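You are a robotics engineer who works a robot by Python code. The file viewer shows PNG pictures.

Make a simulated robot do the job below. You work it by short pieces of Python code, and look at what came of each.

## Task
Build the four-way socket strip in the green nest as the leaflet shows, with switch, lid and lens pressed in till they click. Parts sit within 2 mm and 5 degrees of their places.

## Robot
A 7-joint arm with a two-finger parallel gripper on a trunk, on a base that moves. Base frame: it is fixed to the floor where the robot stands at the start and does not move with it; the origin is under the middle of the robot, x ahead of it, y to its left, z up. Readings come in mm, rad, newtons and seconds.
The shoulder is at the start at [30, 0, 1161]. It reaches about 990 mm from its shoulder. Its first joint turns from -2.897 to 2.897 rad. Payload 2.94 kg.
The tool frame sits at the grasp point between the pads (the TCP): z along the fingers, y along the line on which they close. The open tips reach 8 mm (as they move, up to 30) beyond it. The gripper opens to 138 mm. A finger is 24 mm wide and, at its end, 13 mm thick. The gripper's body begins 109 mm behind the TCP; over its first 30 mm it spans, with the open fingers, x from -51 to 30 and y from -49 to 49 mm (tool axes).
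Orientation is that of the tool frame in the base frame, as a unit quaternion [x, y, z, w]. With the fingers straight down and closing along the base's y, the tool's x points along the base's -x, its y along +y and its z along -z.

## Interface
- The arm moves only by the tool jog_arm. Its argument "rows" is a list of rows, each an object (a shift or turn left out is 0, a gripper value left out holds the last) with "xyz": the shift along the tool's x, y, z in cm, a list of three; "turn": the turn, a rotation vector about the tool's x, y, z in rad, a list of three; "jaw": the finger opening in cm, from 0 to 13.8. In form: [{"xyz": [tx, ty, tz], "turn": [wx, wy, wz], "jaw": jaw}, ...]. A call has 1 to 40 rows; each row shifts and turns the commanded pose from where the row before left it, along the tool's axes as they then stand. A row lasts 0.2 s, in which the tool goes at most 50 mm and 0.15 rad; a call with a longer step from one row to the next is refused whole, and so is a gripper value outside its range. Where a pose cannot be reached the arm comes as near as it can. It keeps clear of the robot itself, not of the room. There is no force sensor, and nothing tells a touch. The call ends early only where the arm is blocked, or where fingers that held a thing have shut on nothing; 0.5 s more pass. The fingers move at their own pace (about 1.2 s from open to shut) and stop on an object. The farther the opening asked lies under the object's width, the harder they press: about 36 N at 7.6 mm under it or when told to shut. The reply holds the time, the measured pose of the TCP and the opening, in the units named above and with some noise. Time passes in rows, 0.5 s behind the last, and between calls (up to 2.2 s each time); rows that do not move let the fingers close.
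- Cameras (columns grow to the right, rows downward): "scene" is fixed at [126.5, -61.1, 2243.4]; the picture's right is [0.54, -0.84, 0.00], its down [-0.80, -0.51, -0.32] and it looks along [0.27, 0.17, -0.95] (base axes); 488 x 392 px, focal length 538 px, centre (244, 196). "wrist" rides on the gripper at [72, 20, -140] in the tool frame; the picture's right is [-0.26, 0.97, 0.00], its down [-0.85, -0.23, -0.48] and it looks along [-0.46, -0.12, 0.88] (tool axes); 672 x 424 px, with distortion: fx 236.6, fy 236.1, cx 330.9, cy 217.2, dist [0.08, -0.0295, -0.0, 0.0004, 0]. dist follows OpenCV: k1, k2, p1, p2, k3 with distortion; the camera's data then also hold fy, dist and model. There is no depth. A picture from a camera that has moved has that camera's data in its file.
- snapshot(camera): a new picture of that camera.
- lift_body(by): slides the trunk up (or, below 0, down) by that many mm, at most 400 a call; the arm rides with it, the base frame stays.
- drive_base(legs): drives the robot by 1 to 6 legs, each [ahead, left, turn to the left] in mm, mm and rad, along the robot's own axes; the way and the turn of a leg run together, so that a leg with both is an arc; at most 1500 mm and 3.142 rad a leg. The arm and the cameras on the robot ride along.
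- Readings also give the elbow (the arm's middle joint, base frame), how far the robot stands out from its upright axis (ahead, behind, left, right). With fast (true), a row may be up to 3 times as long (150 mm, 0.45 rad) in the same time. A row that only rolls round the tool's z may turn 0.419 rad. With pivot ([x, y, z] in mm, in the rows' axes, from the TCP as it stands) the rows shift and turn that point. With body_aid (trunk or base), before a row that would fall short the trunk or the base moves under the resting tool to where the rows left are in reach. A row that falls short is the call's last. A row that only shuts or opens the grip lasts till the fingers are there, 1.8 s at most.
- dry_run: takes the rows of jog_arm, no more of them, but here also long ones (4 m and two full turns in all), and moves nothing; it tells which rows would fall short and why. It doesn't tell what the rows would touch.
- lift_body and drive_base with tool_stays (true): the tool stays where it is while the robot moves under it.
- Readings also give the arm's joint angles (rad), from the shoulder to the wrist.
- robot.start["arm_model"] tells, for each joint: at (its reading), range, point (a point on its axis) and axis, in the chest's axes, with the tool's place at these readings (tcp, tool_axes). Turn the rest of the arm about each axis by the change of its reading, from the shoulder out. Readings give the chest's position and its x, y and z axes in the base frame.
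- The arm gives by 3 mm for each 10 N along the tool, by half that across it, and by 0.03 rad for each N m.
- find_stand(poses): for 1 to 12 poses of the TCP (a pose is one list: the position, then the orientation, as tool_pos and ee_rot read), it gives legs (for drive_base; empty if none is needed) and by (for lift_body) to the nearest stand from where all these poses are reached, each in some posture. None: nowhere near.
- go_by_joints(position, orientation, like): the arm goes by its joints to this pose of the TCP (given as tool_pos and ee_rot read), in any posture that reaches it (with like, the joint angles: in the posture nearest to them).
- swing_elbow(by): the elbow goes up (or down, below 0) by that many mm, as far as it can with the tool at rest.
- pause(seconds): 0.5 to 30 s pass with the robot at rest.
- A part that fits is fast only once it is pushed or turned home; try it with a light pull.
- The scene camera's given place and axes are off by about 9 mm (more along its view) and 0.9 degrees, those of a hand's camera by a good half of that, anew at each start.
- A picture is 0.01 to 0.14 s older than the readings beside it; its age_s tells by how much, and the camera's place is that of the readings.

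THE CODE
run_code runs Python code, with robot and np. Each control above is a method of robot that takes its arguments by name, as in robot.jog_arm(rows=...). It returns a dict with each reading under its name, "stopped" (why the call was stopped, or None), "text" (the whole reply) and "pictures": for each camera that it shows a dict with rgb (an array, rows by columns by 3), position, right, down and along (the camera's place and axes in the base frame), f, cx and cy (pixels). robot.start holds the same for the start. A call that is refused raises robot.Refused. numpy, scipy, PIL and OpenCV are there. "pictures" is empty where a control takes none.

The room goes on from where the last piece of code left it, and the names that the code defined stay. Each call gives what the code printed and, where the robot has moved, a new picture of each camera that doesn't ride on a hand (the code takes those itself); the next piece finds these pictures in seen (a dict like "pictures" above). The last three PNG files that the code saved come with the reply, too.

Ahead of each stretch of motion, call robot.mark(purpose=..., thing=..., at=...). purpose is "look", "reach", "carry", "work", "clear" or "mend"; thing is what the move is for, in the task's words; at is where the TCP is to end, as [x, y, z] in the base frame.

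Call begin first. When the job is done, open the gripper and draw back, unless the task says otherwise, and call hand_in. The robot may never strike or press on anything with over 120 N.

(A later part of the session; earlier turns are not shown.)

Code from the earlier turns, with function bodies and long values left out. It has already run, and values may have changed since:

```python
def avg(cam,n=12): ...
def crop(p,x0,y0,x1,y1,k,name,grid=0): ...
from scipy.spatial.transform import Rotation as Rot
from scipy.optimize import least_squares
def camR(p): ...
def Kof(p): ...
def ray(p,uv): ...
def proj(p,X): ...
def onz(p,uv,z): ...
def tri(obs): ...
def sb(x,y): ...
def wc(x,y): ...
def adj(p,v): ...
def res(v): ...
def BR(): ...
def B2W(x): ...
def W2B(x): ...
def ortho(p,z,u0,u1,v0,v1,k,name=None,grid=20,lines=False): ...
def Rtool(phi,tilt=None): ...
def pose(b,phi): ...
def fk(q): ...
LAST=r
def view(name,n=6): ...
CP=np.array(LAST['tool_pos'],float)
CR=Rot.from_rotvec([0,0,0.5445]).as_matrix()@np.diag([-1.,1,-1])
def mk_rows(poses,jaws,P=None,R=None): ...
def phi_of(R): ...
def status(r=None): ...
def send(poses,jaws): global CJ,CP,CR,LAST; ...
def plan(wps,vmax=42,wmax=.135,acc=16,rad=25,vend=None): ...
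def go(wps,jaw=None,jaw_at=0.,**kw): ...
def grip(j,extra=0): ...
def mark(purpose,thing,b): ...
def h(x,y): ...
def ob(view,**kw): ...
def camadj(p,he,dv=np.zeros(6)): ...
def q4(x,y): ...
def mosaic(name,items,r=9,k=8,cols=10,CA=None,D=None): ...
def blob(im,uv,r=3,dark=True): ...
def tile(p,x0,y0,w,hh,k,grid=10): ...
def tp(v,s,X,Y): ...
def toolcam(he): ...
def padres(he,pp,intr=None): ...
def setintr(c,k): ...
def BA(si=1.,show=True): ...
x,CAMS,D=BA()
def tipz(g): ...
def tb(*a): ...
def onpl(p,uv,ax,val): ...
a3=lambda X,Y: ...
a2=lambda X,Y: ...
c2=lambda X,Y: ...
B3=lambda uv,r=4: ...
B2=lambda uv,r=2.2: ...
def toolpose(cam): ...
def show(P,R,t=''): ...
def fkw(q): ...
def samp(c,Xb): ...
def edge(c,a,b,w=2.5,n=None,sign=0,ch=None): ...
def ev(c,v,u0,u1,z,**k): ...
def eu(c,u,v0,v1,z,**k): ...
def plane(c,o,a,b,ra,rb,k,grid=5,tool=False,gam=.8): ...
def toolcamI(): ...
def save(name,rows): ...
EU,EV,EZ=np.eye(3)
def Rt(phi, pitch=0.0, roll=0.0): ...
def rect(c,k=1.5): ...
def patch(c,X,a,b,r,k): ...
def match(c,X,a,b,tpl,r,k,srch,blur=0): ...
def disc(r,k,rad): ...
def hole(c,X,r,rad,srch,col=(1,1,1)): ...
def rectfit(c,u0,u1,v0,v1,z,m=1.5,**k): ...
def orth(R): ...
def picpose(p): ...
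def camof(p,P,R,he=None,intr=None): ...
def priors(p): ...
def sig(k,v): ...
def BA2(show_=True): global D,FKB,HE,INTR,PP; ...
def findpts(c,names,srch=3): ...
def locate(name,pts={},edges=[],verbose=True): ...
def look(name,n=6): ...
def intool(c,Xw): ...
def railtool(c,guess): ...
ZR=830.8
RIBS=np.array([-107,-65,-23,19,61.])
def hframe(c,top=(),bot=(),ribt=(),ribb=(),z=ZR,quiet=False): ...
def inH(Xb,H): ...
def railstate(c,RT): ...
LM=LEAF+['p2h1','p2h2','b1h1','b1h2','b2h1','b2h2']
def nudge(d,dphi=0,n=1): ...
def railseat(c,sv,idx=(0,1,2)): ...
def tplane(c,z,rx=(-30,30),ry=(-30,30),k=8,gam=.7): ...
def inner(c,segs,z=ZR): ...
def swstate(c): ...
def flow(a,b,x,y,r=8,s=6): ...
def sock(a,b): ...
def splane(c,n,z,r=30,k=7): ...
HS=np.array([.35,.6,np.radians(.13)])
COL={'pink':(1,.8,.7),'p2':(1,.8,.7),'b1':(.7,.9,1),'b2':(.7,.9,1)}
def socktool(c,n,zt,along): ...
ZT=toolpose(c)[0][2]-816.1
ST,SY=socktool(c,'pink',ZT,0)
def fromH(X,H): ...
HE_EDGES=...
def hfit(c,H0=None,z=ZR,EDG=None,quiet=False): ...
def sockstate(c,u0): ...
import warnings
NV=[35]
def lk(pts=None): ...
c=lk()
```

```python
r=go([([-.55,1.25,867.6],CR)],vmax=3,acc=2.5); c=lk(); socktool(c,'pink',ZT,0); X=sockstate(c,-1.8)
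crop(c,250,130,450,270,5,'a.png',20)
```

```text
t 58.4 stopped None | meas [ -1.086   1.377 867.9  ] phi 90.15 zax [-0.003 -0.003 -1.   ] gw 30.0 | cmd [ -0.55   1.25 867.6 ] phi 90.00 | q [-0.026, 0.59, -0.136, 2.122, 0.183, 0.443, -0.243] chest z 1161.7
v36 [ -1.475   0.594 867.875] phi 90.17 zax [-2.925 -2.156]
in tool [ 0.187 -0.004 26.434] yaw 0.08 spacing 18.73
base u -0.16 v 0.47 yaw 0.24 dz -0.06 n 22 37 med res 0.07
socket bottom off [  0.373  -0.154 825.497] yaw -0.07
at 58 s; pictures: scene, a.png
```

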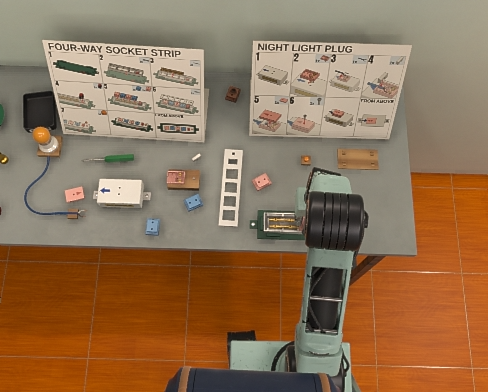

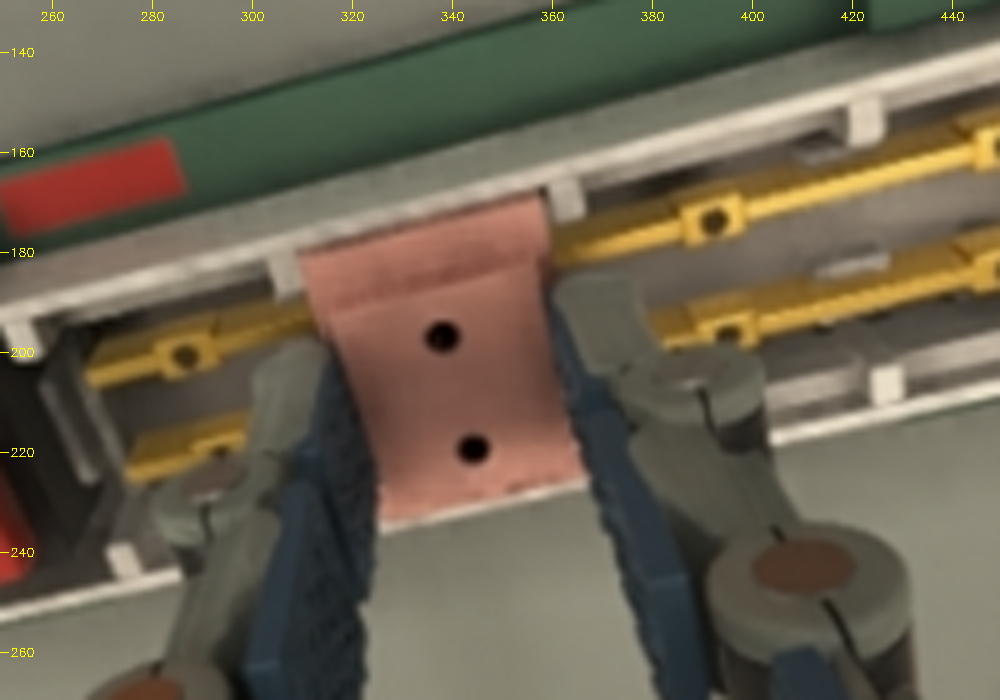

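```python
mark('clear','pink socket',[-1.5,.6,868]); grip(38); c=lk()
def seat(c,n,u0,z=841.3):
    H=hfit(c,quiet=True); X=[]
    for s in (1,-1):
        uv,sc=hole(c,fromH([u0,9.5*s,z],H),4.5,2.4,4,COL[n]); X.append(inH(onpl(c,uv,2,z+H[3])[0],H) if uv is not None and sc>.7 else np.full(3,np.nan))
    d=X[0]-X[1]; print(n,'seat off',((X[0]+X[1])/2-[u0,0,z])[:2],'yaw %.2f'%(np.degrees(np.arctan2(d[1],d[0]))-90),'spacing %.2f'%np.linalg.norm(d))
seat(c,'pink',-1.8)
mark('reach','pink socket',[-125.5,127.6,841])
r=go([([-.55,1.25,893],CR),([-125.3,127.6,893],Rt(120.45)),([-125.3,127.6,852],Rt(120.45)),([-125.3,127.6,841.6],Rt(120.45),6)],jaw=50,jaw_at=.9,vmax=38,acc=12)
c=lk(); zt=intool(c,(D['p2h1']+D['p2h2'])/2); print(zt); socktool(c,'p2',zt[2],1)
crop(c,0,0,672,424,2,'a.png',40)
```

```text
t 59.0 stopped None | meas [ -1.431  -0.393 865.4  ] phi 90.26 zax [-0.001  0.002 -1.   ] gw 38.1 | cmd [ -0.55   1.25 867.6 ] phi 90.00 | q [-0.026, 0.592, -0.134, 2.126, 0.185, 0.435, -0.244] chest z 1161.6
v37 [ -1.413  -0.021 866.514] phi 90.17 zax [-2.65   1.497]
pink seat off [ 0.451 -0.093] yaw 0.17 spacing 18.82
t 61.8 stopped None | meas [-125.203  127.225  839.9  ] phi 120.54 zax [-0.004 -0.002 -1.   ] gw 50.0 | cmd [-125.3  127.6  841.6] phi 120.45 | q [-0.192, 0.871, -0.044, 1.613, 0.058, 0.661, -0.4] chest z 1161.3
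v38 [-125.818  127.075  839.516] phi 120.39 zax [-2.313 -2.467]
[-0.326 -0.574 23.406]
in tool [-0.218 -0.681 23.406] yaw -0.14 spacing 19.14
at 62 s; pictures: scene, a.png
```

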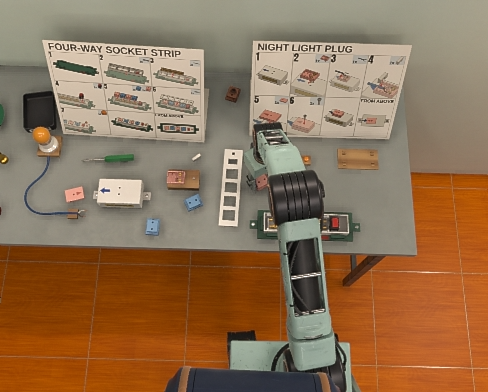

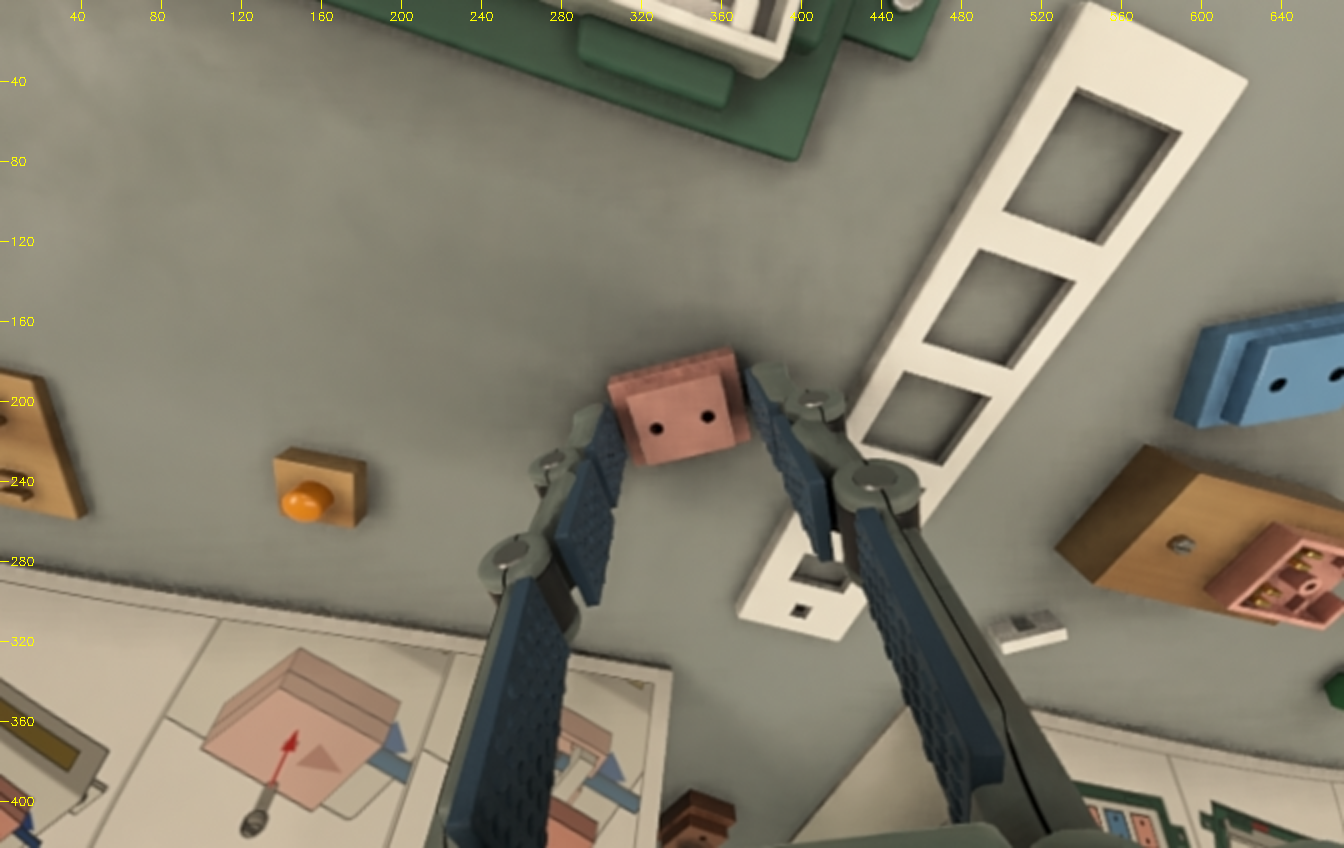

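```python
P1=CP+BR()@[0,0,.6]
send([(P1,CR),(P1,CR)],[None,26])
LM=[k for k in LM if not k.startswith('p2')]
c=lk(); ZT=toolpose(c)[0][2]-816.1; ST,SY=socktool(c,'p2',ZT,1)
assert 32<LAST['gripper_width']<35.5
HS=np.array([0,.55,np.radians(.2)])
def target(u0,phi):
    R=Rt(phi); return fromH([u0,0,0],HS)-BR().T@R@(ST+[0,0,16])
t=target(-85.8,180.15); print(t)
mark('carry','pink socket',t+[0,0,825]); b=W2B(CP); off=np.array([.6,.5,1.0])
r=go([([b[0],b[1],900],CR),([t[0]+.6,t[1]+.5,900],Rt(180.1)),(t+off+[0,0,843],Rt(180.1)),(t+off+[0,0,832.8],Rt(180.1),5)],vmax=36,acc=11)
c=lk(); ST,SY=socktool(c,'p2',ZT,1); X=sockstate(c,-85.8); seat(c,'pink',-1.8)
crop(c,200,0,460,280,3,'a.png',20)
```

```text
t 63.0 stopped None | meas [-125.837  127.134  840.5  ] phi 120.54 zax [-0.004 -0.002 -1.   ] gw 34.1 | cmd [-125.3  127.6  842.2] phi 120.45 | q [-0.192, 0.867, -0.044, 1.614, 0.058, 0.663, -0.4] chest z 1161.3
v39 [-125.689  126.89   841.027] phi 120.42 zax [-3.123 -1.932]
in tool [-0.321  0.038 24.927] yaw 0.25 spacing 19.18
[-85.479   0.289  40.927]
t 66.3 stopped None | meas [-85.353   0.151 873.5  ] phi 179.93 zax [ 0.001 -0.002 -1.   ] gw 34.1 | cmd [-84.879   0.789 874.727] phi -179.90 | q [0.045, 0.579, 0.192, 2.117, -0.236, 0.466, -1.232] chest z 1161.3
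v40 [-85.175   0.536 874.401] phi 179.98 zax [ 0.379 -0.86 ]
in tool [-0.277  0.035 24.927] yaw -0.13 spacing 19.20
base u -0.18 v 0.25 yaw 0.21 dz -0.02 n 12 18 med res 0.07
socket bottom off [  0.54    0.53  833.497] yaw -0.23
pink seat off [ 0.341 -0.225] yaw 0.01 spacing 19.07
at 66 s; pictures: scene, a.png
```

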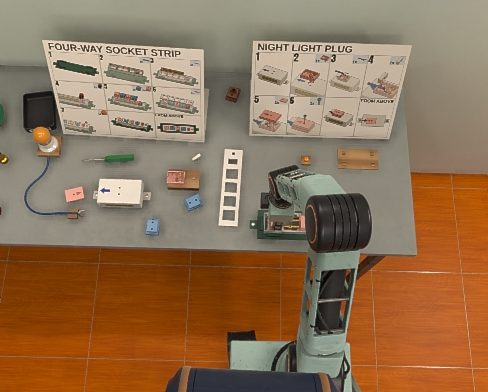

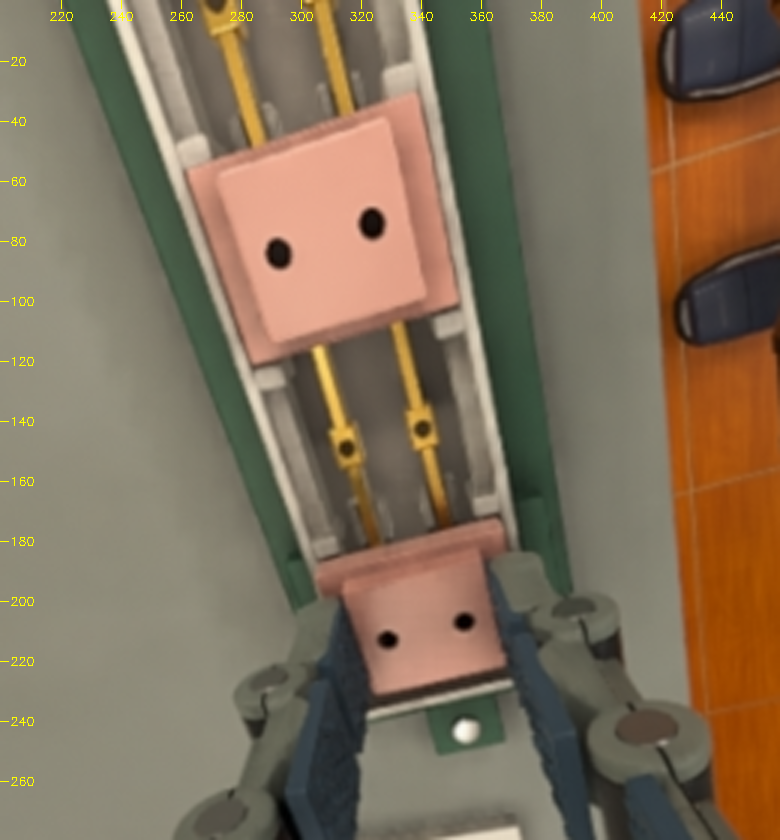

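```python
def lower(X,zseat=825.0,dphi=0,g=1.):
    b=W2B(CP); dz=X[2]-zseat; R=Rot.from_rotvec([0,0,np.radians(dphi)]).as_matrix()@CR
    return send([(B2W(b-[g*X[0],g*X[1],dz*f]),R) for f in (.06,.22,.5,.82,1.)],[None]*5)
lower(X,dphi=.15); c=lk(); socktool(c,'p2',ZT,1); X=sockstate(c,-85.8)
crop(c,260,130,420,260,5,'a.png',20)
```

```text
t 67.4 stopped None | meas [-86.307  -0.681 866.2  ] phi -179.46 zax [ 0.    -0.004 -1.   ] gw 34.1 | cmd [-85.419   0.259 866.231] phi -179.75 | q [0.038, 0.599, 0.187, 2.117, -0.244, 0.449, -1.229] chest z 1161.4
v41 [-86.445  -0.658 866.6  ] phi -179.51 zax [ 0.731 -3.371]
in tool [-0.283  0.045 24.927] yaw -0.09 spacing 19.21
base u -0.19 v 0.08 yaw 0.38 dz 0.03 n 13 16 med res 0.07
socket bottom off [ -0.706  -0.345 825.646] yaw 0.11
at 67 s; pictures: scene, a.png
```

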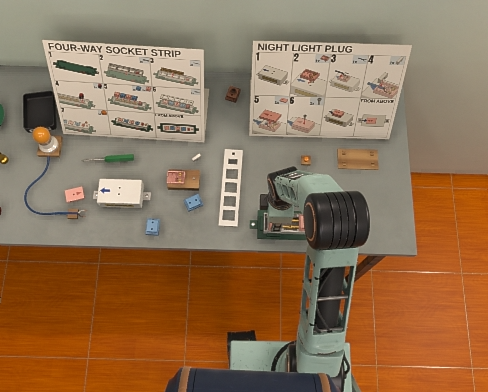

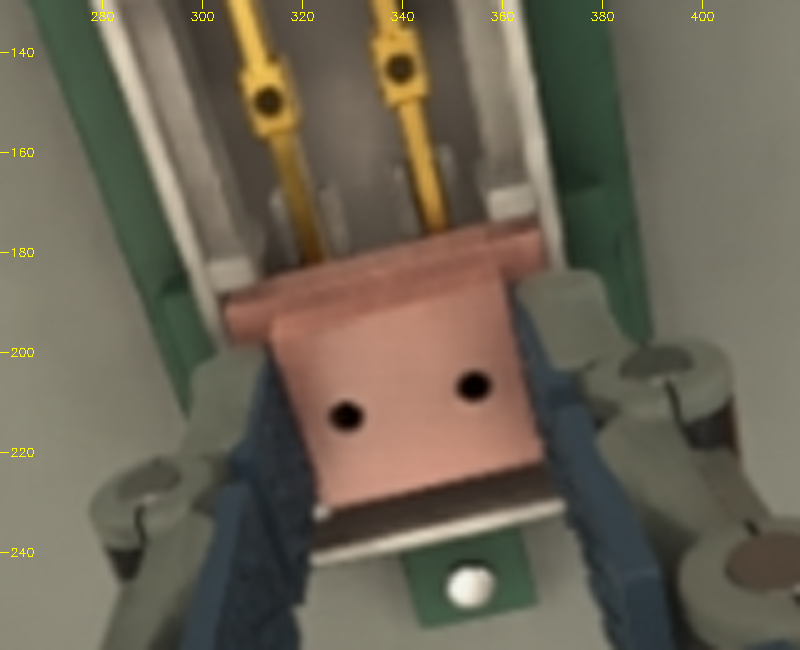

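```python
print('block',onpl(CAMS['v38'],[h(1145,445),h(1056,548)],2,800))
mark('clear','pink socket',[-86,0,866.5]); P1=CP+BR()@[.4,.2,0]; send([(P1,CR),(P1,CR)],[None,42]); c=lk(); seat(c,'p2',-85.8)
mark('reach','blue socket',[-320,57.8,841]); b=W2B(CP)
r=go([([b[0],b[1],895],CR),([-320,57.8,895],Rt(117.1)),([-320,57.8,853],Rt(117.1)),([-320,57.8,842.2],Rt(117.1),6)],jaw=48,jaw_at=.9,vmax=38,acc=12)
c=lk(); zt=intool(c,(D['b1h1']+D['b1h2'])/2); print(zt); socktool(c,'b1',zt[2],1)
crop(c,0,0,672,424,2,'a.png',40)
```

```text
block [[-305.577   96.847  800.   ]
 [-306.195  151.264  800.   ]]
t 68.1 stopped None | meas [-85.632   0.663 865.3  ] phi -179.46 zax [ 0.    -0.004 -1.   ] gw 42.3 | cmd [-85.019   0.459 866.231] phi -179.75 | q [0.04, 0.602, 0.187, 2.114, -0.244, 0.449, -1.23] chest z 1161.3
v42 [-85.864   0.159 865.664] phi -179.49 zax [-0.45 -3.25]
p2 seat off [-0.745  0.545] yaw -0.21 spacing 19.10
t 71.4 stopped None | meas [-318.133   54.542  839.5  ] phi 117.16 zax [ 0.  0. -1.] gw 48.0 | cmd [-320.    57.8  842.2] phi 117.10 | q [-0.593, 0.871, -0.066, 1.604, 0.084, 0.667, 0.024] chest z 1161.5
v43 [-319.254   55.469  841.419] phi 117.05 zax [-0.843  1.011]
[-2.453 -0.357 25.314]
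in tool [-2.484 -0.417 25.314] yaw -0.13 spacing 19.16
at 71 s; pictures: scene, a.png
```

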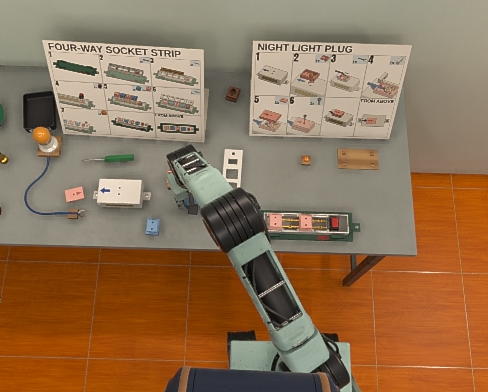

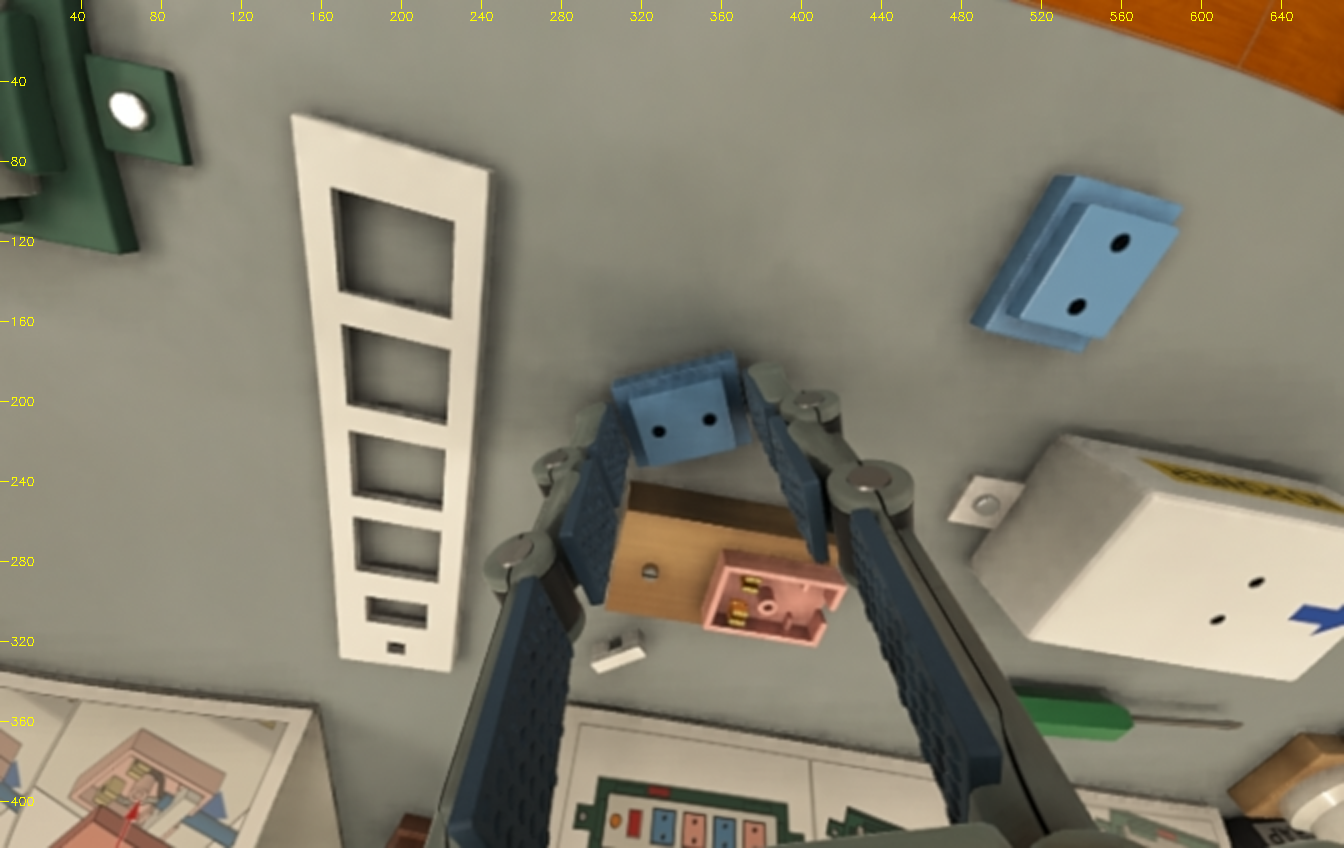

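```python
VB1=c
grip(26)
LM=[k for k in LM if not k.startswith('b1')]
c=lk(); ZT=toolpose(c)[0][2]-816.1; ST,SY=socktool(c,'b1',ZT,1)
assert 32<LAST['gripper_width']<35.5
HS=hfit(CAMS['v42'])[:3]
t=target(-43.8,180.3); print(t)
mark('carry','blue socket',t+[0,0,825]); b=W2B(CP); off=np.array([.5,.4,.6]); R1=Rt(180.2)
r=go([([b[0],b[1],902],CR),([t[0]+.5,t[1]+.4,902],R1),(t+off+[0,0,845],R1),(t+off+[0,0,832.5],R1,5)],vmax=36,acc=11)
c=lk(); ST,SY=socktool(c,'b1',ZT,1); X=sockstate(c,-43.8); seat(c,'pink',-1.8)
crop(c,200,0,460,280,3,'a.png',20)
```

```text
t 72.6 stopped None | meas [-318.183   54.455  839.9  ] phi 117.16 zax [ 0.  0. -1.] gw 33.8 | cmd [-320.    57.8  842.2] phi 117.10 | q [-0.593, 0.871, -0.066, 1.606, 0.082, 0.665, 0.026] chest z 1161.5
v44 [-319.166   55.499  842.018] phi 117.05 zax [-0.969  1.386]
in tool [-2.404  0.042 25.918] yaw 0.49 spacing 19.23
base u -0.23 v 0.53 yaw 0.28 dz 0.02 n 15 18 med res 0.06
[-41.628   0.37   41.918]
t 76.3 stopped None | meas [-41.851  -0.854 874.4  ] phi -179.66 zax [ 0.004  0.    -1.   ] gw 33.8 | cmd [-41.128   0.77  875.018] phi -179.80 | q [0.141, 0.572, 0.185, 2.133, -0.243, 0.456, -1.332] chest z 1161.5
v45 [-42.661  -0.671 873.981] phi -179.62 zax [5.203 0.638]
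in tool [-2.357  0.021 25.918] yaw 0.36 spacing 19.22
base u -0.18 v 0.51 yaw 0.30 dz 0.09 n 12 22 med res 0.06
socket bottom off [ -0.829  -0.959 831.96 ] yaw 0.08
pink seat off [ 0.184 -0.294] yaw 0.20 spacing 19.07
at 76 s; pictures: scene, a.png
```

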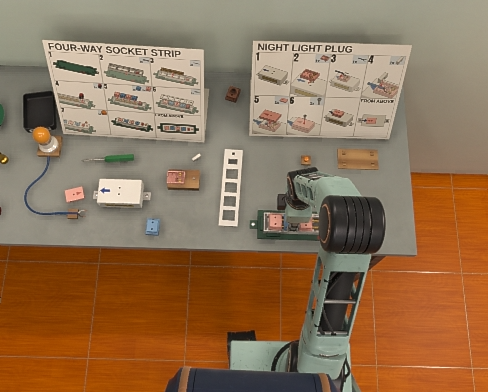

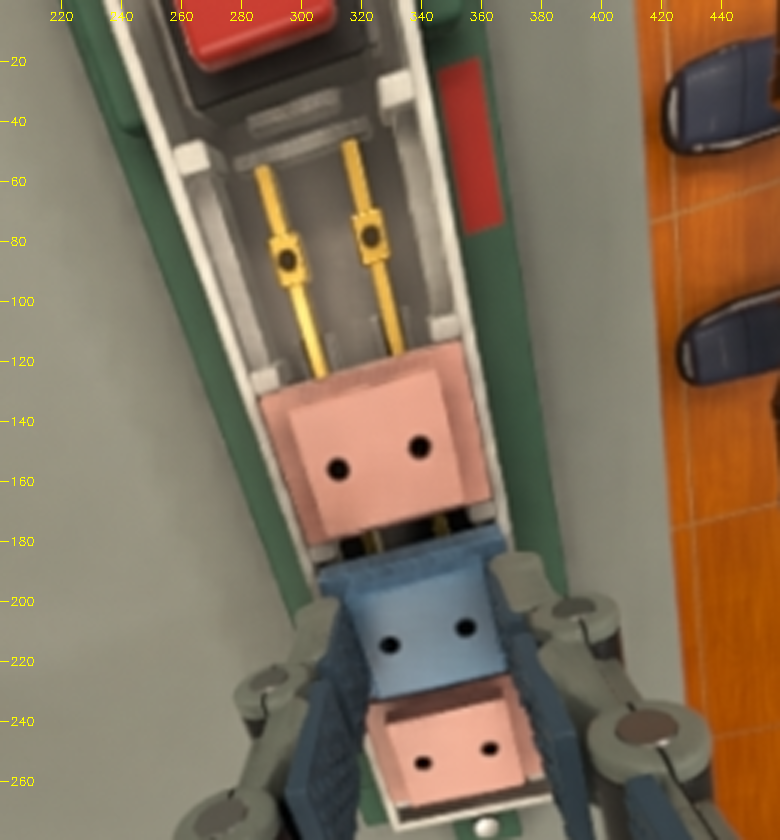

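```python
def enter(X,g=.65,zin=829.2):
    b=W2B(CP); dz=X[2]-zin
    return send([(B2W(b-[g*X[0],g*X[1],dz*f]),CR) for f in (0,.35,1.)],[None]*3)
enter(X); c=lk(); socktool(c,'b1',ZT,1); X=sockstate(c,-43.8)
if X[2]<830.2 and np.abs(X[:2]).max()<.95:
    nudge([-.4*X[0],-.4*X[1],825.1-X[2]],n=2); c=lk(); socktool(c,'b1',ZT,1); X=sockstate(c,-43.8)
crop(c,260,130,420,260,5,'a.png',20)
```

```text
t 77.1 stopped None | meas [-41.719  -0.236 871.8  ] phi -179.56 zax [-0.002 -0.001 -1.   ] gw 33.8 | cmd [-40.59    1.393 872.257] phi -179.80 | q [0.157, 0.581, 0.194, 2.128, -0.237, 0.452, -1.344] chest z 1161.5
v46 [-41.745   0.634 871.833] phi -179.66 zax [-3.081 -0.346]
in tool [-2.366  0.026 25.918] yaw 0.31 spacing 19.22
base u -0.23 v 0.34 yaw 0.26 dz 0.31 n 12 22 med res 0.06
socket bottom off [ -0.195   0.444 829.613] yaw 0.07
t 77.9 stopped None | meas [-40.832   0.286 866.   ] phi -179.56 zax [-0.002 -0.001 -1.   ] gw 33.8 | cmd [-40.512   1.216 867.745] phi -179.80 | q [0.157, 0.592, 0.19, 2.128, -0.239, 0.442, -1.344] chest z 1161.5
v47 [-40.766   0.606 867.56 ] phi -179.64 zax [-3.966  0.03 ]
in tool [-2.373  0.028 25.918] yaw 0.38 spacing 19.22
base u 0.61 v 0.45 yaw 0.31 dz 0.05 n 12 21 med res 0.05
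socket bottom off [ -0.1     0.354 825.601] yaw 0.06
at 78 s; pictures: scene, a.png
```

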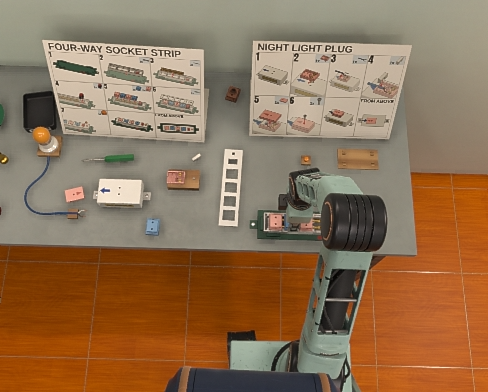

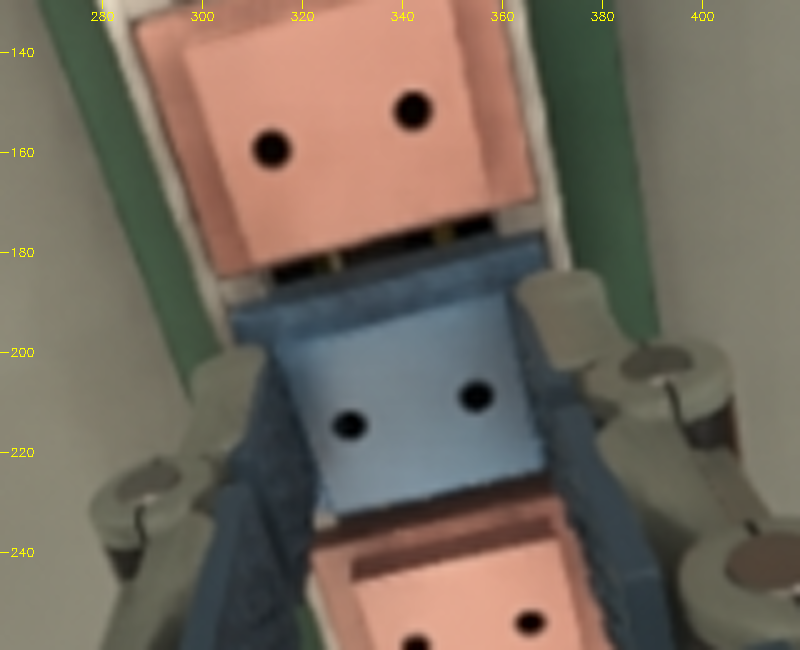

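```python
mark('clear','blue socket',[-41,.5,867.5]); grip(42); c=lk(); seat(c,'b1',-43.8); seat(c,'p2',-85.8); seat(c,'pink',-1.8); HS=hfit(c)[:3]
mark('reach','blue socket',[-430.4,-17.5,841]); b=W2B(CP); R1=Rt(178.7)
r=go([([b[0],b[1],897],CR),([-430.4,-16,897],R1),([-430.4,-16,853],R1),([-430.4,-16,842.3],R1,6)],jaw=48,jaw_at=.9,vmax=42,acc=13)
c=lk(); zt=intool(c,(D['b2h1']+D['b2h2'])/2); print(zt); socktool(c,'b2',zt[2],1); VB2=c
crop(c,0,0,672,424,2,'a.png',40)
```

```text
t 78.4 stopped None | meas [-40.746   0.236 866.   ] phi -179.56 zax [-0.002 -0.001 -1.   ] gw 42.4 | cmd [-40.512   1.216 867.745] phi -179.80 | q [0.157, 0.592, 0.19, 2.128, -0.239, 0.442, -1.344] chest z 1161.5
v48 [-40.651   0.63  867.593] phi -179.66 zax [-3.971  0.173]
b1 seat off [0.047 0.325] yaw 0.12 spacing 19.11
p2 seat off [-0.902  0.517] yaw -0.22 spacing 19.07
pink seat off [ 0.137 -0.335] yaw 0.14 spacing 19.09
base u 0.69 v 0.52 yaw 0.29 dz 0.05 n 14 27 med res 0.09
t 82.1 stopped None | meas [-431.855  -16.838  841.3  ] phi 178.69 zax [ 0.004 -0.003 -1.   ] gw 48.2 | cmd [-430.4  -16.   842.3] phi 178.70 | q [-0.665, 0.913, 0.18, 1.534, -0.215, 0.719, -0.597] chest z 1161.8
v49 [-432.353  -16.931  841.483] phi 178.69 zax [ 2.447 -3.055]
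[ 1.929  0.496 25.38 ]
in tool [ 2.036  0.485 25.38 ] yaw 0.28 spacing 19.10
at 82 s; pictures: scene, a.png
```

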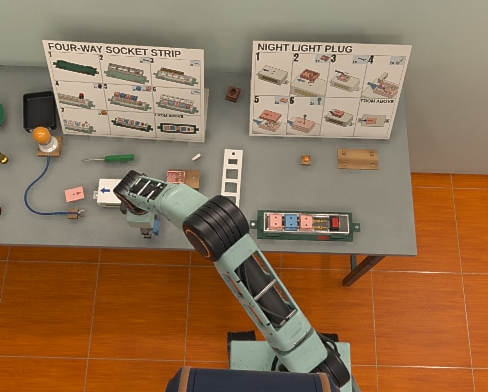

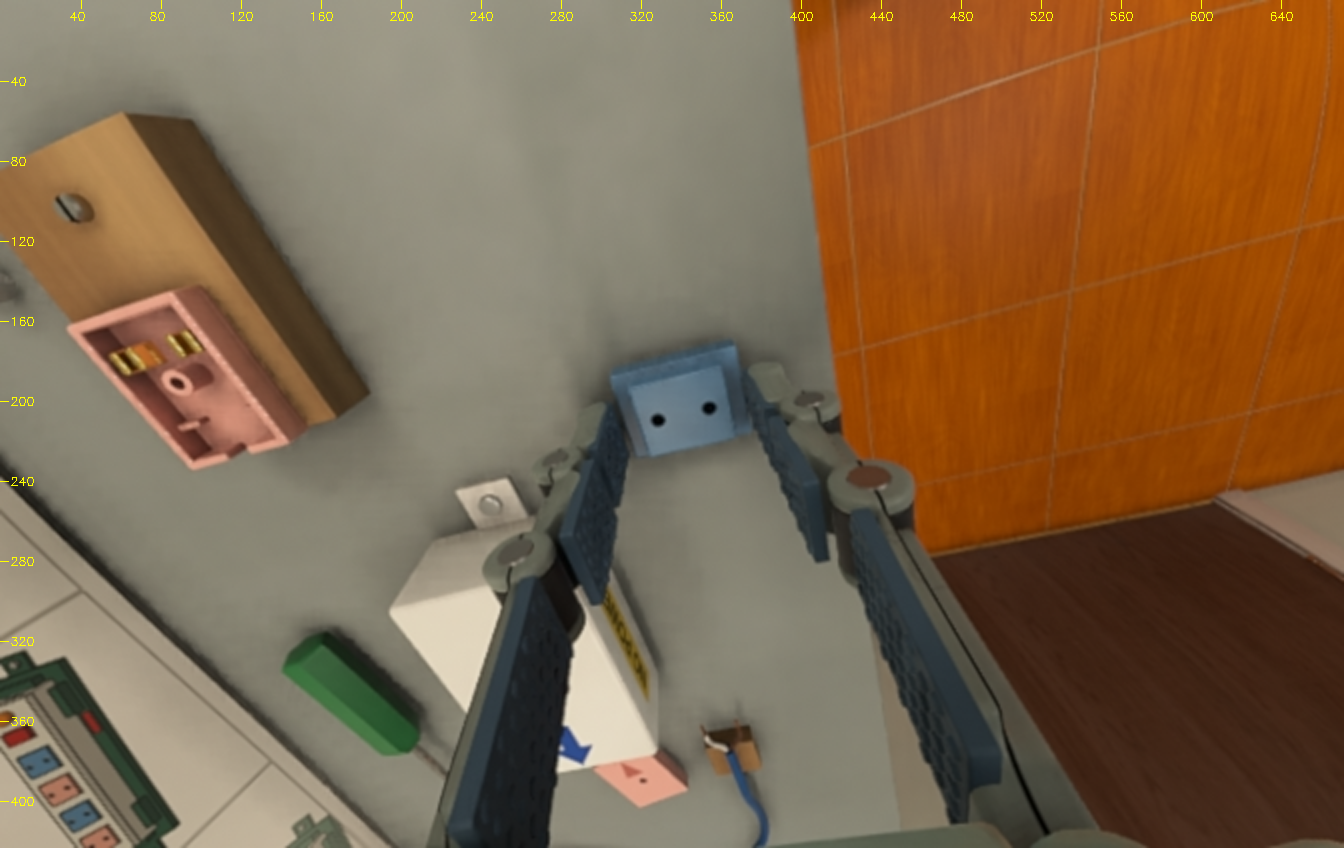

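```python
grip(26)
LM=[k for k in LM if not k.startswith('b2')]
c=lk(); ZT=toolpose(c)[0][2]-816.1; ST,SY=socktool(c,'b2',ZT,1)
assert 32<LAST['gripper_width']<35.5
t=target(40.2,180.3); print(t)
mark('carry','blue socket',t+[0,0,825]); b=W2B(CP); off=np.array([.9,.8,.8]); R1=Rt(180.15)
r=go([([b[0],b[1],904],CR),([t[0]+.9,t[1]+.8,904],R1),(t+off+[0,0,845],R1),(t+off+[0,0,832.5],R1,5)],vmax=42,acc=12)
c=lk(); ST,SY=socktool(c,'b2',ZT,1); X=sockstate(c,40.2); seat(c,'pink',-1.8)
crop(c,200,0,460,340,3,'a.png',20)
```

```text
t 83.2 stopped None | meas [-431.941  -16.788  841.2  ] phi 178.69 zax [ 0.004 -0.003 -1.   ] gw 34.1 | cmd [-430.4  -16.   842.3] phi 178.70 | q [-0.665, 0.913, 0.18, 1.534, -0.215, 0.717, -0.595] chest z 1161.8
v50 [-431.38   -16.796  840.956] phi 178.65 zax [ 1.774 -2.396]
in tool [ 2.22   0.077 24.856] yaw 0.11 spacing 19.24
[38.67   0.789 40.856]
t 87.3 stopped None | meas [ 39.044  -0.428 873.3  ] phi -179.71 zax [ 0.002  0.004 -1.   ] gw 34.1 | cmd [ 39.57    1.589 874.156] phi -179.85 | q [0.347, 0.581, 0.188, 2.114, -0.232, 0.463, -1.545] chest z 1161.5
v51 [ 38.619  -0.446 874.133] phi -179.69 zax [0.484 3.096]
in tool [ 2.221  0.078 24.856] yaw 0.11 spacing 19.22
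base u 0.66 v 0.17 yaw 0.22 dz 0.33 n 12 29 med res 0.06
socket bottom off [  0.     -0.704 832.947] yaw 0.09
pink seat off [-0.041 -0.39 ] yaw -0.04 spacing 19.06
at 87 s; pictures: scene, a.png
```

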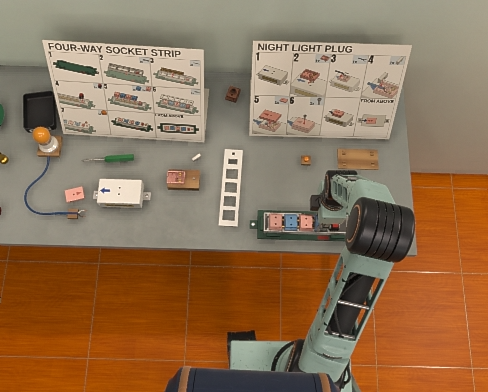

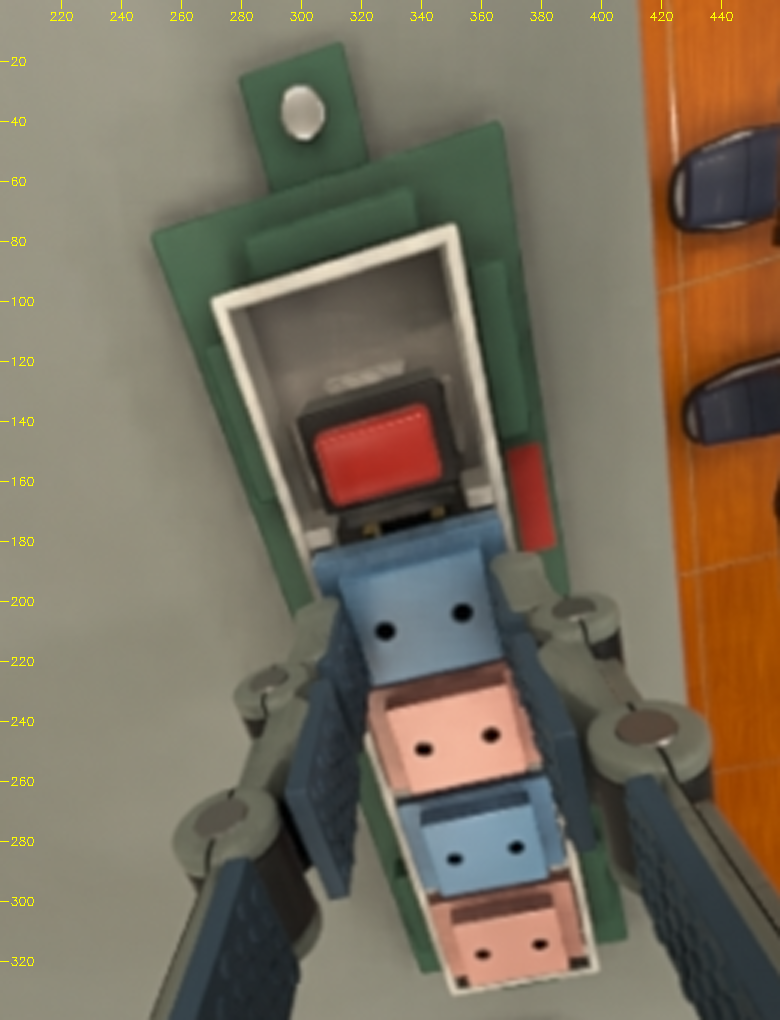

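```python
enter(X,g=.4); c=lk(); socktool(c,'b2',ZT,1); X=sockstate(c,40.2)
if X[2]<830.2 and np.abs(X[:2]).max()<.95:
    nudge([-.4*X[0],-.4*X[1],825.1-X[2]],n=2); c=lk(); socktool(c,'b2',ZT,1); X=sockstate(c,40.2)
crop(c,260,130,420,260,5,'a.png',20)
LC=W2B(np.mean([D['lidc%d'%i] for i in (1,2,3,4)],0)); LA=88.0
def lplane(c,z,k=6,ru=(-125,125)):
    a=np.radians(LA); ex=np.array([np.cos(a),np.sin(a),0]); return plane(c,[LC[0],LC[1],z],ex,np.cross(EZ,ex),ru,(-36,36),k,10,gam=1.1)
print(LC)
save('b.png',[lplane(k,806) for k in (VB1,CAMS['v38'],CAMS['v13'])])
```

```text
t 88.2 stopped None | meas [ 38.487   2.568 868.8  ] phi -179.56 zax [ 0.  0. -1.] gw 34.1 | cmd [ 39.57    1.87  870.409] phi -179.85 | q [0.344, 0.597, 0.185, 2.105, -0.236, 0.459, -1.541] chest z 1161.5
v52 [ 38.564   1.572 868.937] phi -179.63 zax [-0.162 -0.232]
in tool [ 2.222  0.084 24.856] yaw 0.08 spacing 19.24
base u 0.59 v 0.83 yaw 0.13 dz 0.30 n 11 30 med res 0.07
socket bottom off [ -0.009   0.579 827.781] yaw 0.24
t 88.8 stopped None | meas [ 37.848   1.088 866.6  ] phi -179.66 zax [ 0.001  0.003 -1.   ] gw 34.1 | cmd [ 39.574   1.639 867.728] phi -179.85 | q [0.34, 0.6, 0.182, 2.107, -0.239, 0.45, -1.539] chest z 1161.5
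v53 [ 38.301   1.4   866.978] phi -179.67 zax [0.829 2.292]
in tool [ 2.224  0.08  24.856] yaw 0.07 spacing 19.24
base u 0.37 v 0.75 yaw 0.12 dz 0.08 n 12 28 med res 0.06
socket bottom off [ -0.008   0.599 826.046] yaw 0.21
[-213.898  109.399  806.227]
at 89 s; pictures: scene, a.png, b.png
```

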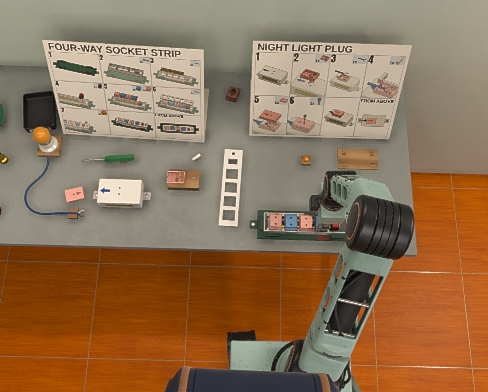

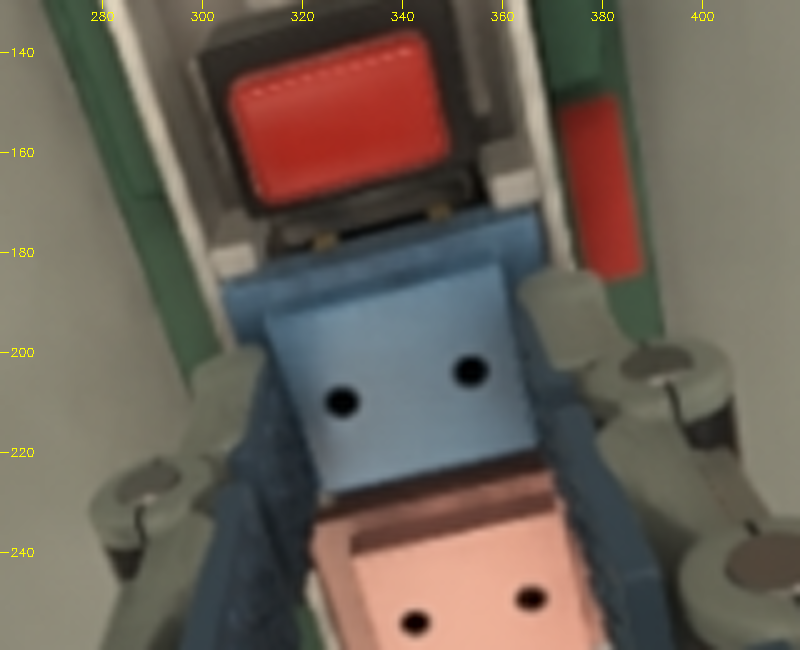

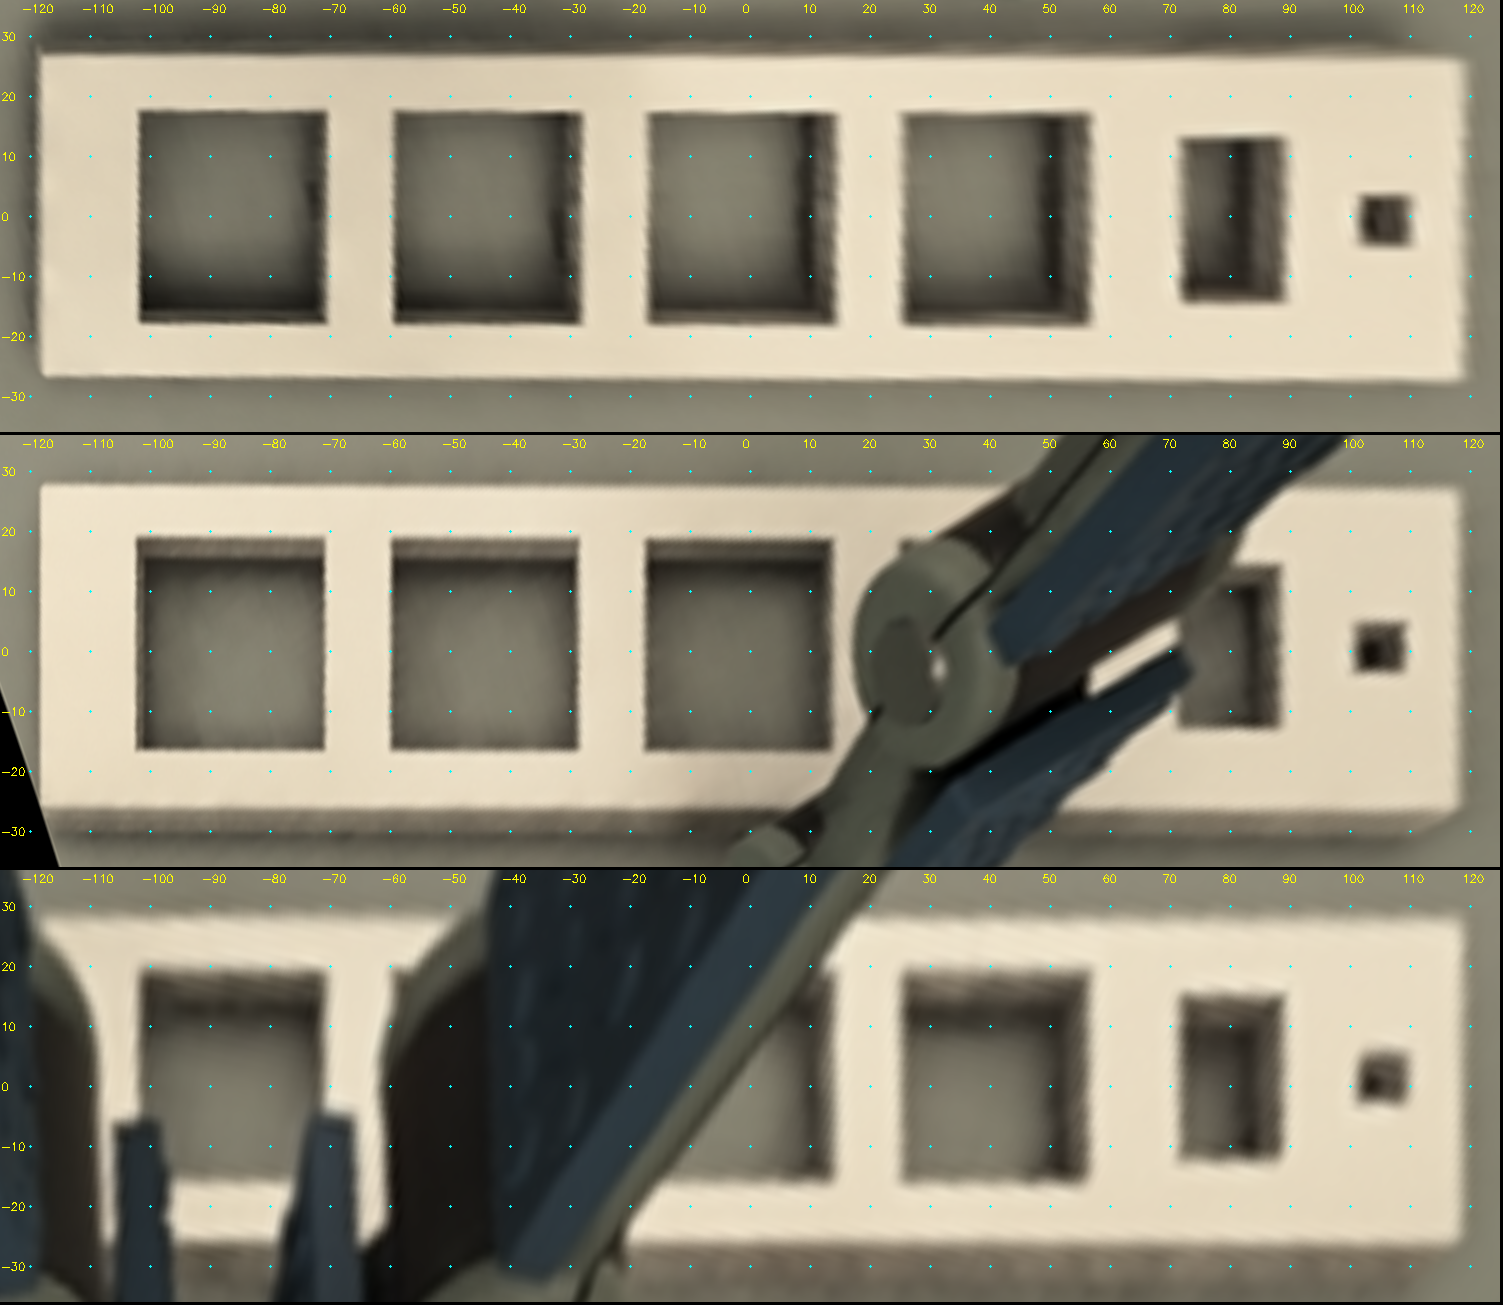

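```python
mark('clear','blue socket',[38.3,.9,866.4]); P1=CP+BR()@[-.2,-.6,-.5]; send([(P1,CR),(P1,CR),(P1,CR)],[None,None,42])
c=lk(); H=hfit(c); HS=H[:3]
for n,u in (('p2',-86),('b1',-44),('pink',-2),('b2',40)): seat(c,n,u)
def hplane(c,H,z,ru=(-125,125),rv=(-34,34),k=6,grid=10,gam=1.):
    ex=np.array([np.cos(H[2]),np.sin(H[2]),0]); return plane(c,[H[0],H[1],z+(H[3] if len(H)>3 else 0)],ex,np.cross(EZ,ex),ru,rv,k,grid,gam=gam)
save('b.png',[hplane(c,H,841.3),hplane(c,H,834.3)]); VS=c; HVS=H
```

```text
t 89.7 stopped None | meas [ 38.005   0.763 866.8  ] phi -179.66 zax [-0.001  0.002 -1.   ] gw 41.9 | cmd [ 39.374   1.039 867.228] phi -179.85 | q [0.342, 0.602, 0.182, 2.107, -0.239, 0.45, -1.539] chest z 1161.5
v54 [ 38.712   1.001 866.668] phi -179.66 zax [-0.428  1.551]
base u 0.77 v 0.13 yaw 0.14 dz 0.67 n 15 35 med res 0.08
p2 seat off [-0.556  0.544] yaw -0.16 spacing 18.95
b1 seat off [0.202 0.389] yaw 0.20 spacing 19.02
pink seat off [ 0.211 -0.289] yaw 0.20 spacing 19.05
b2 seat off [0.301 0.565] yaw 0.02 spacing 19.03
at 90 s; pictures: scene, b.png
```

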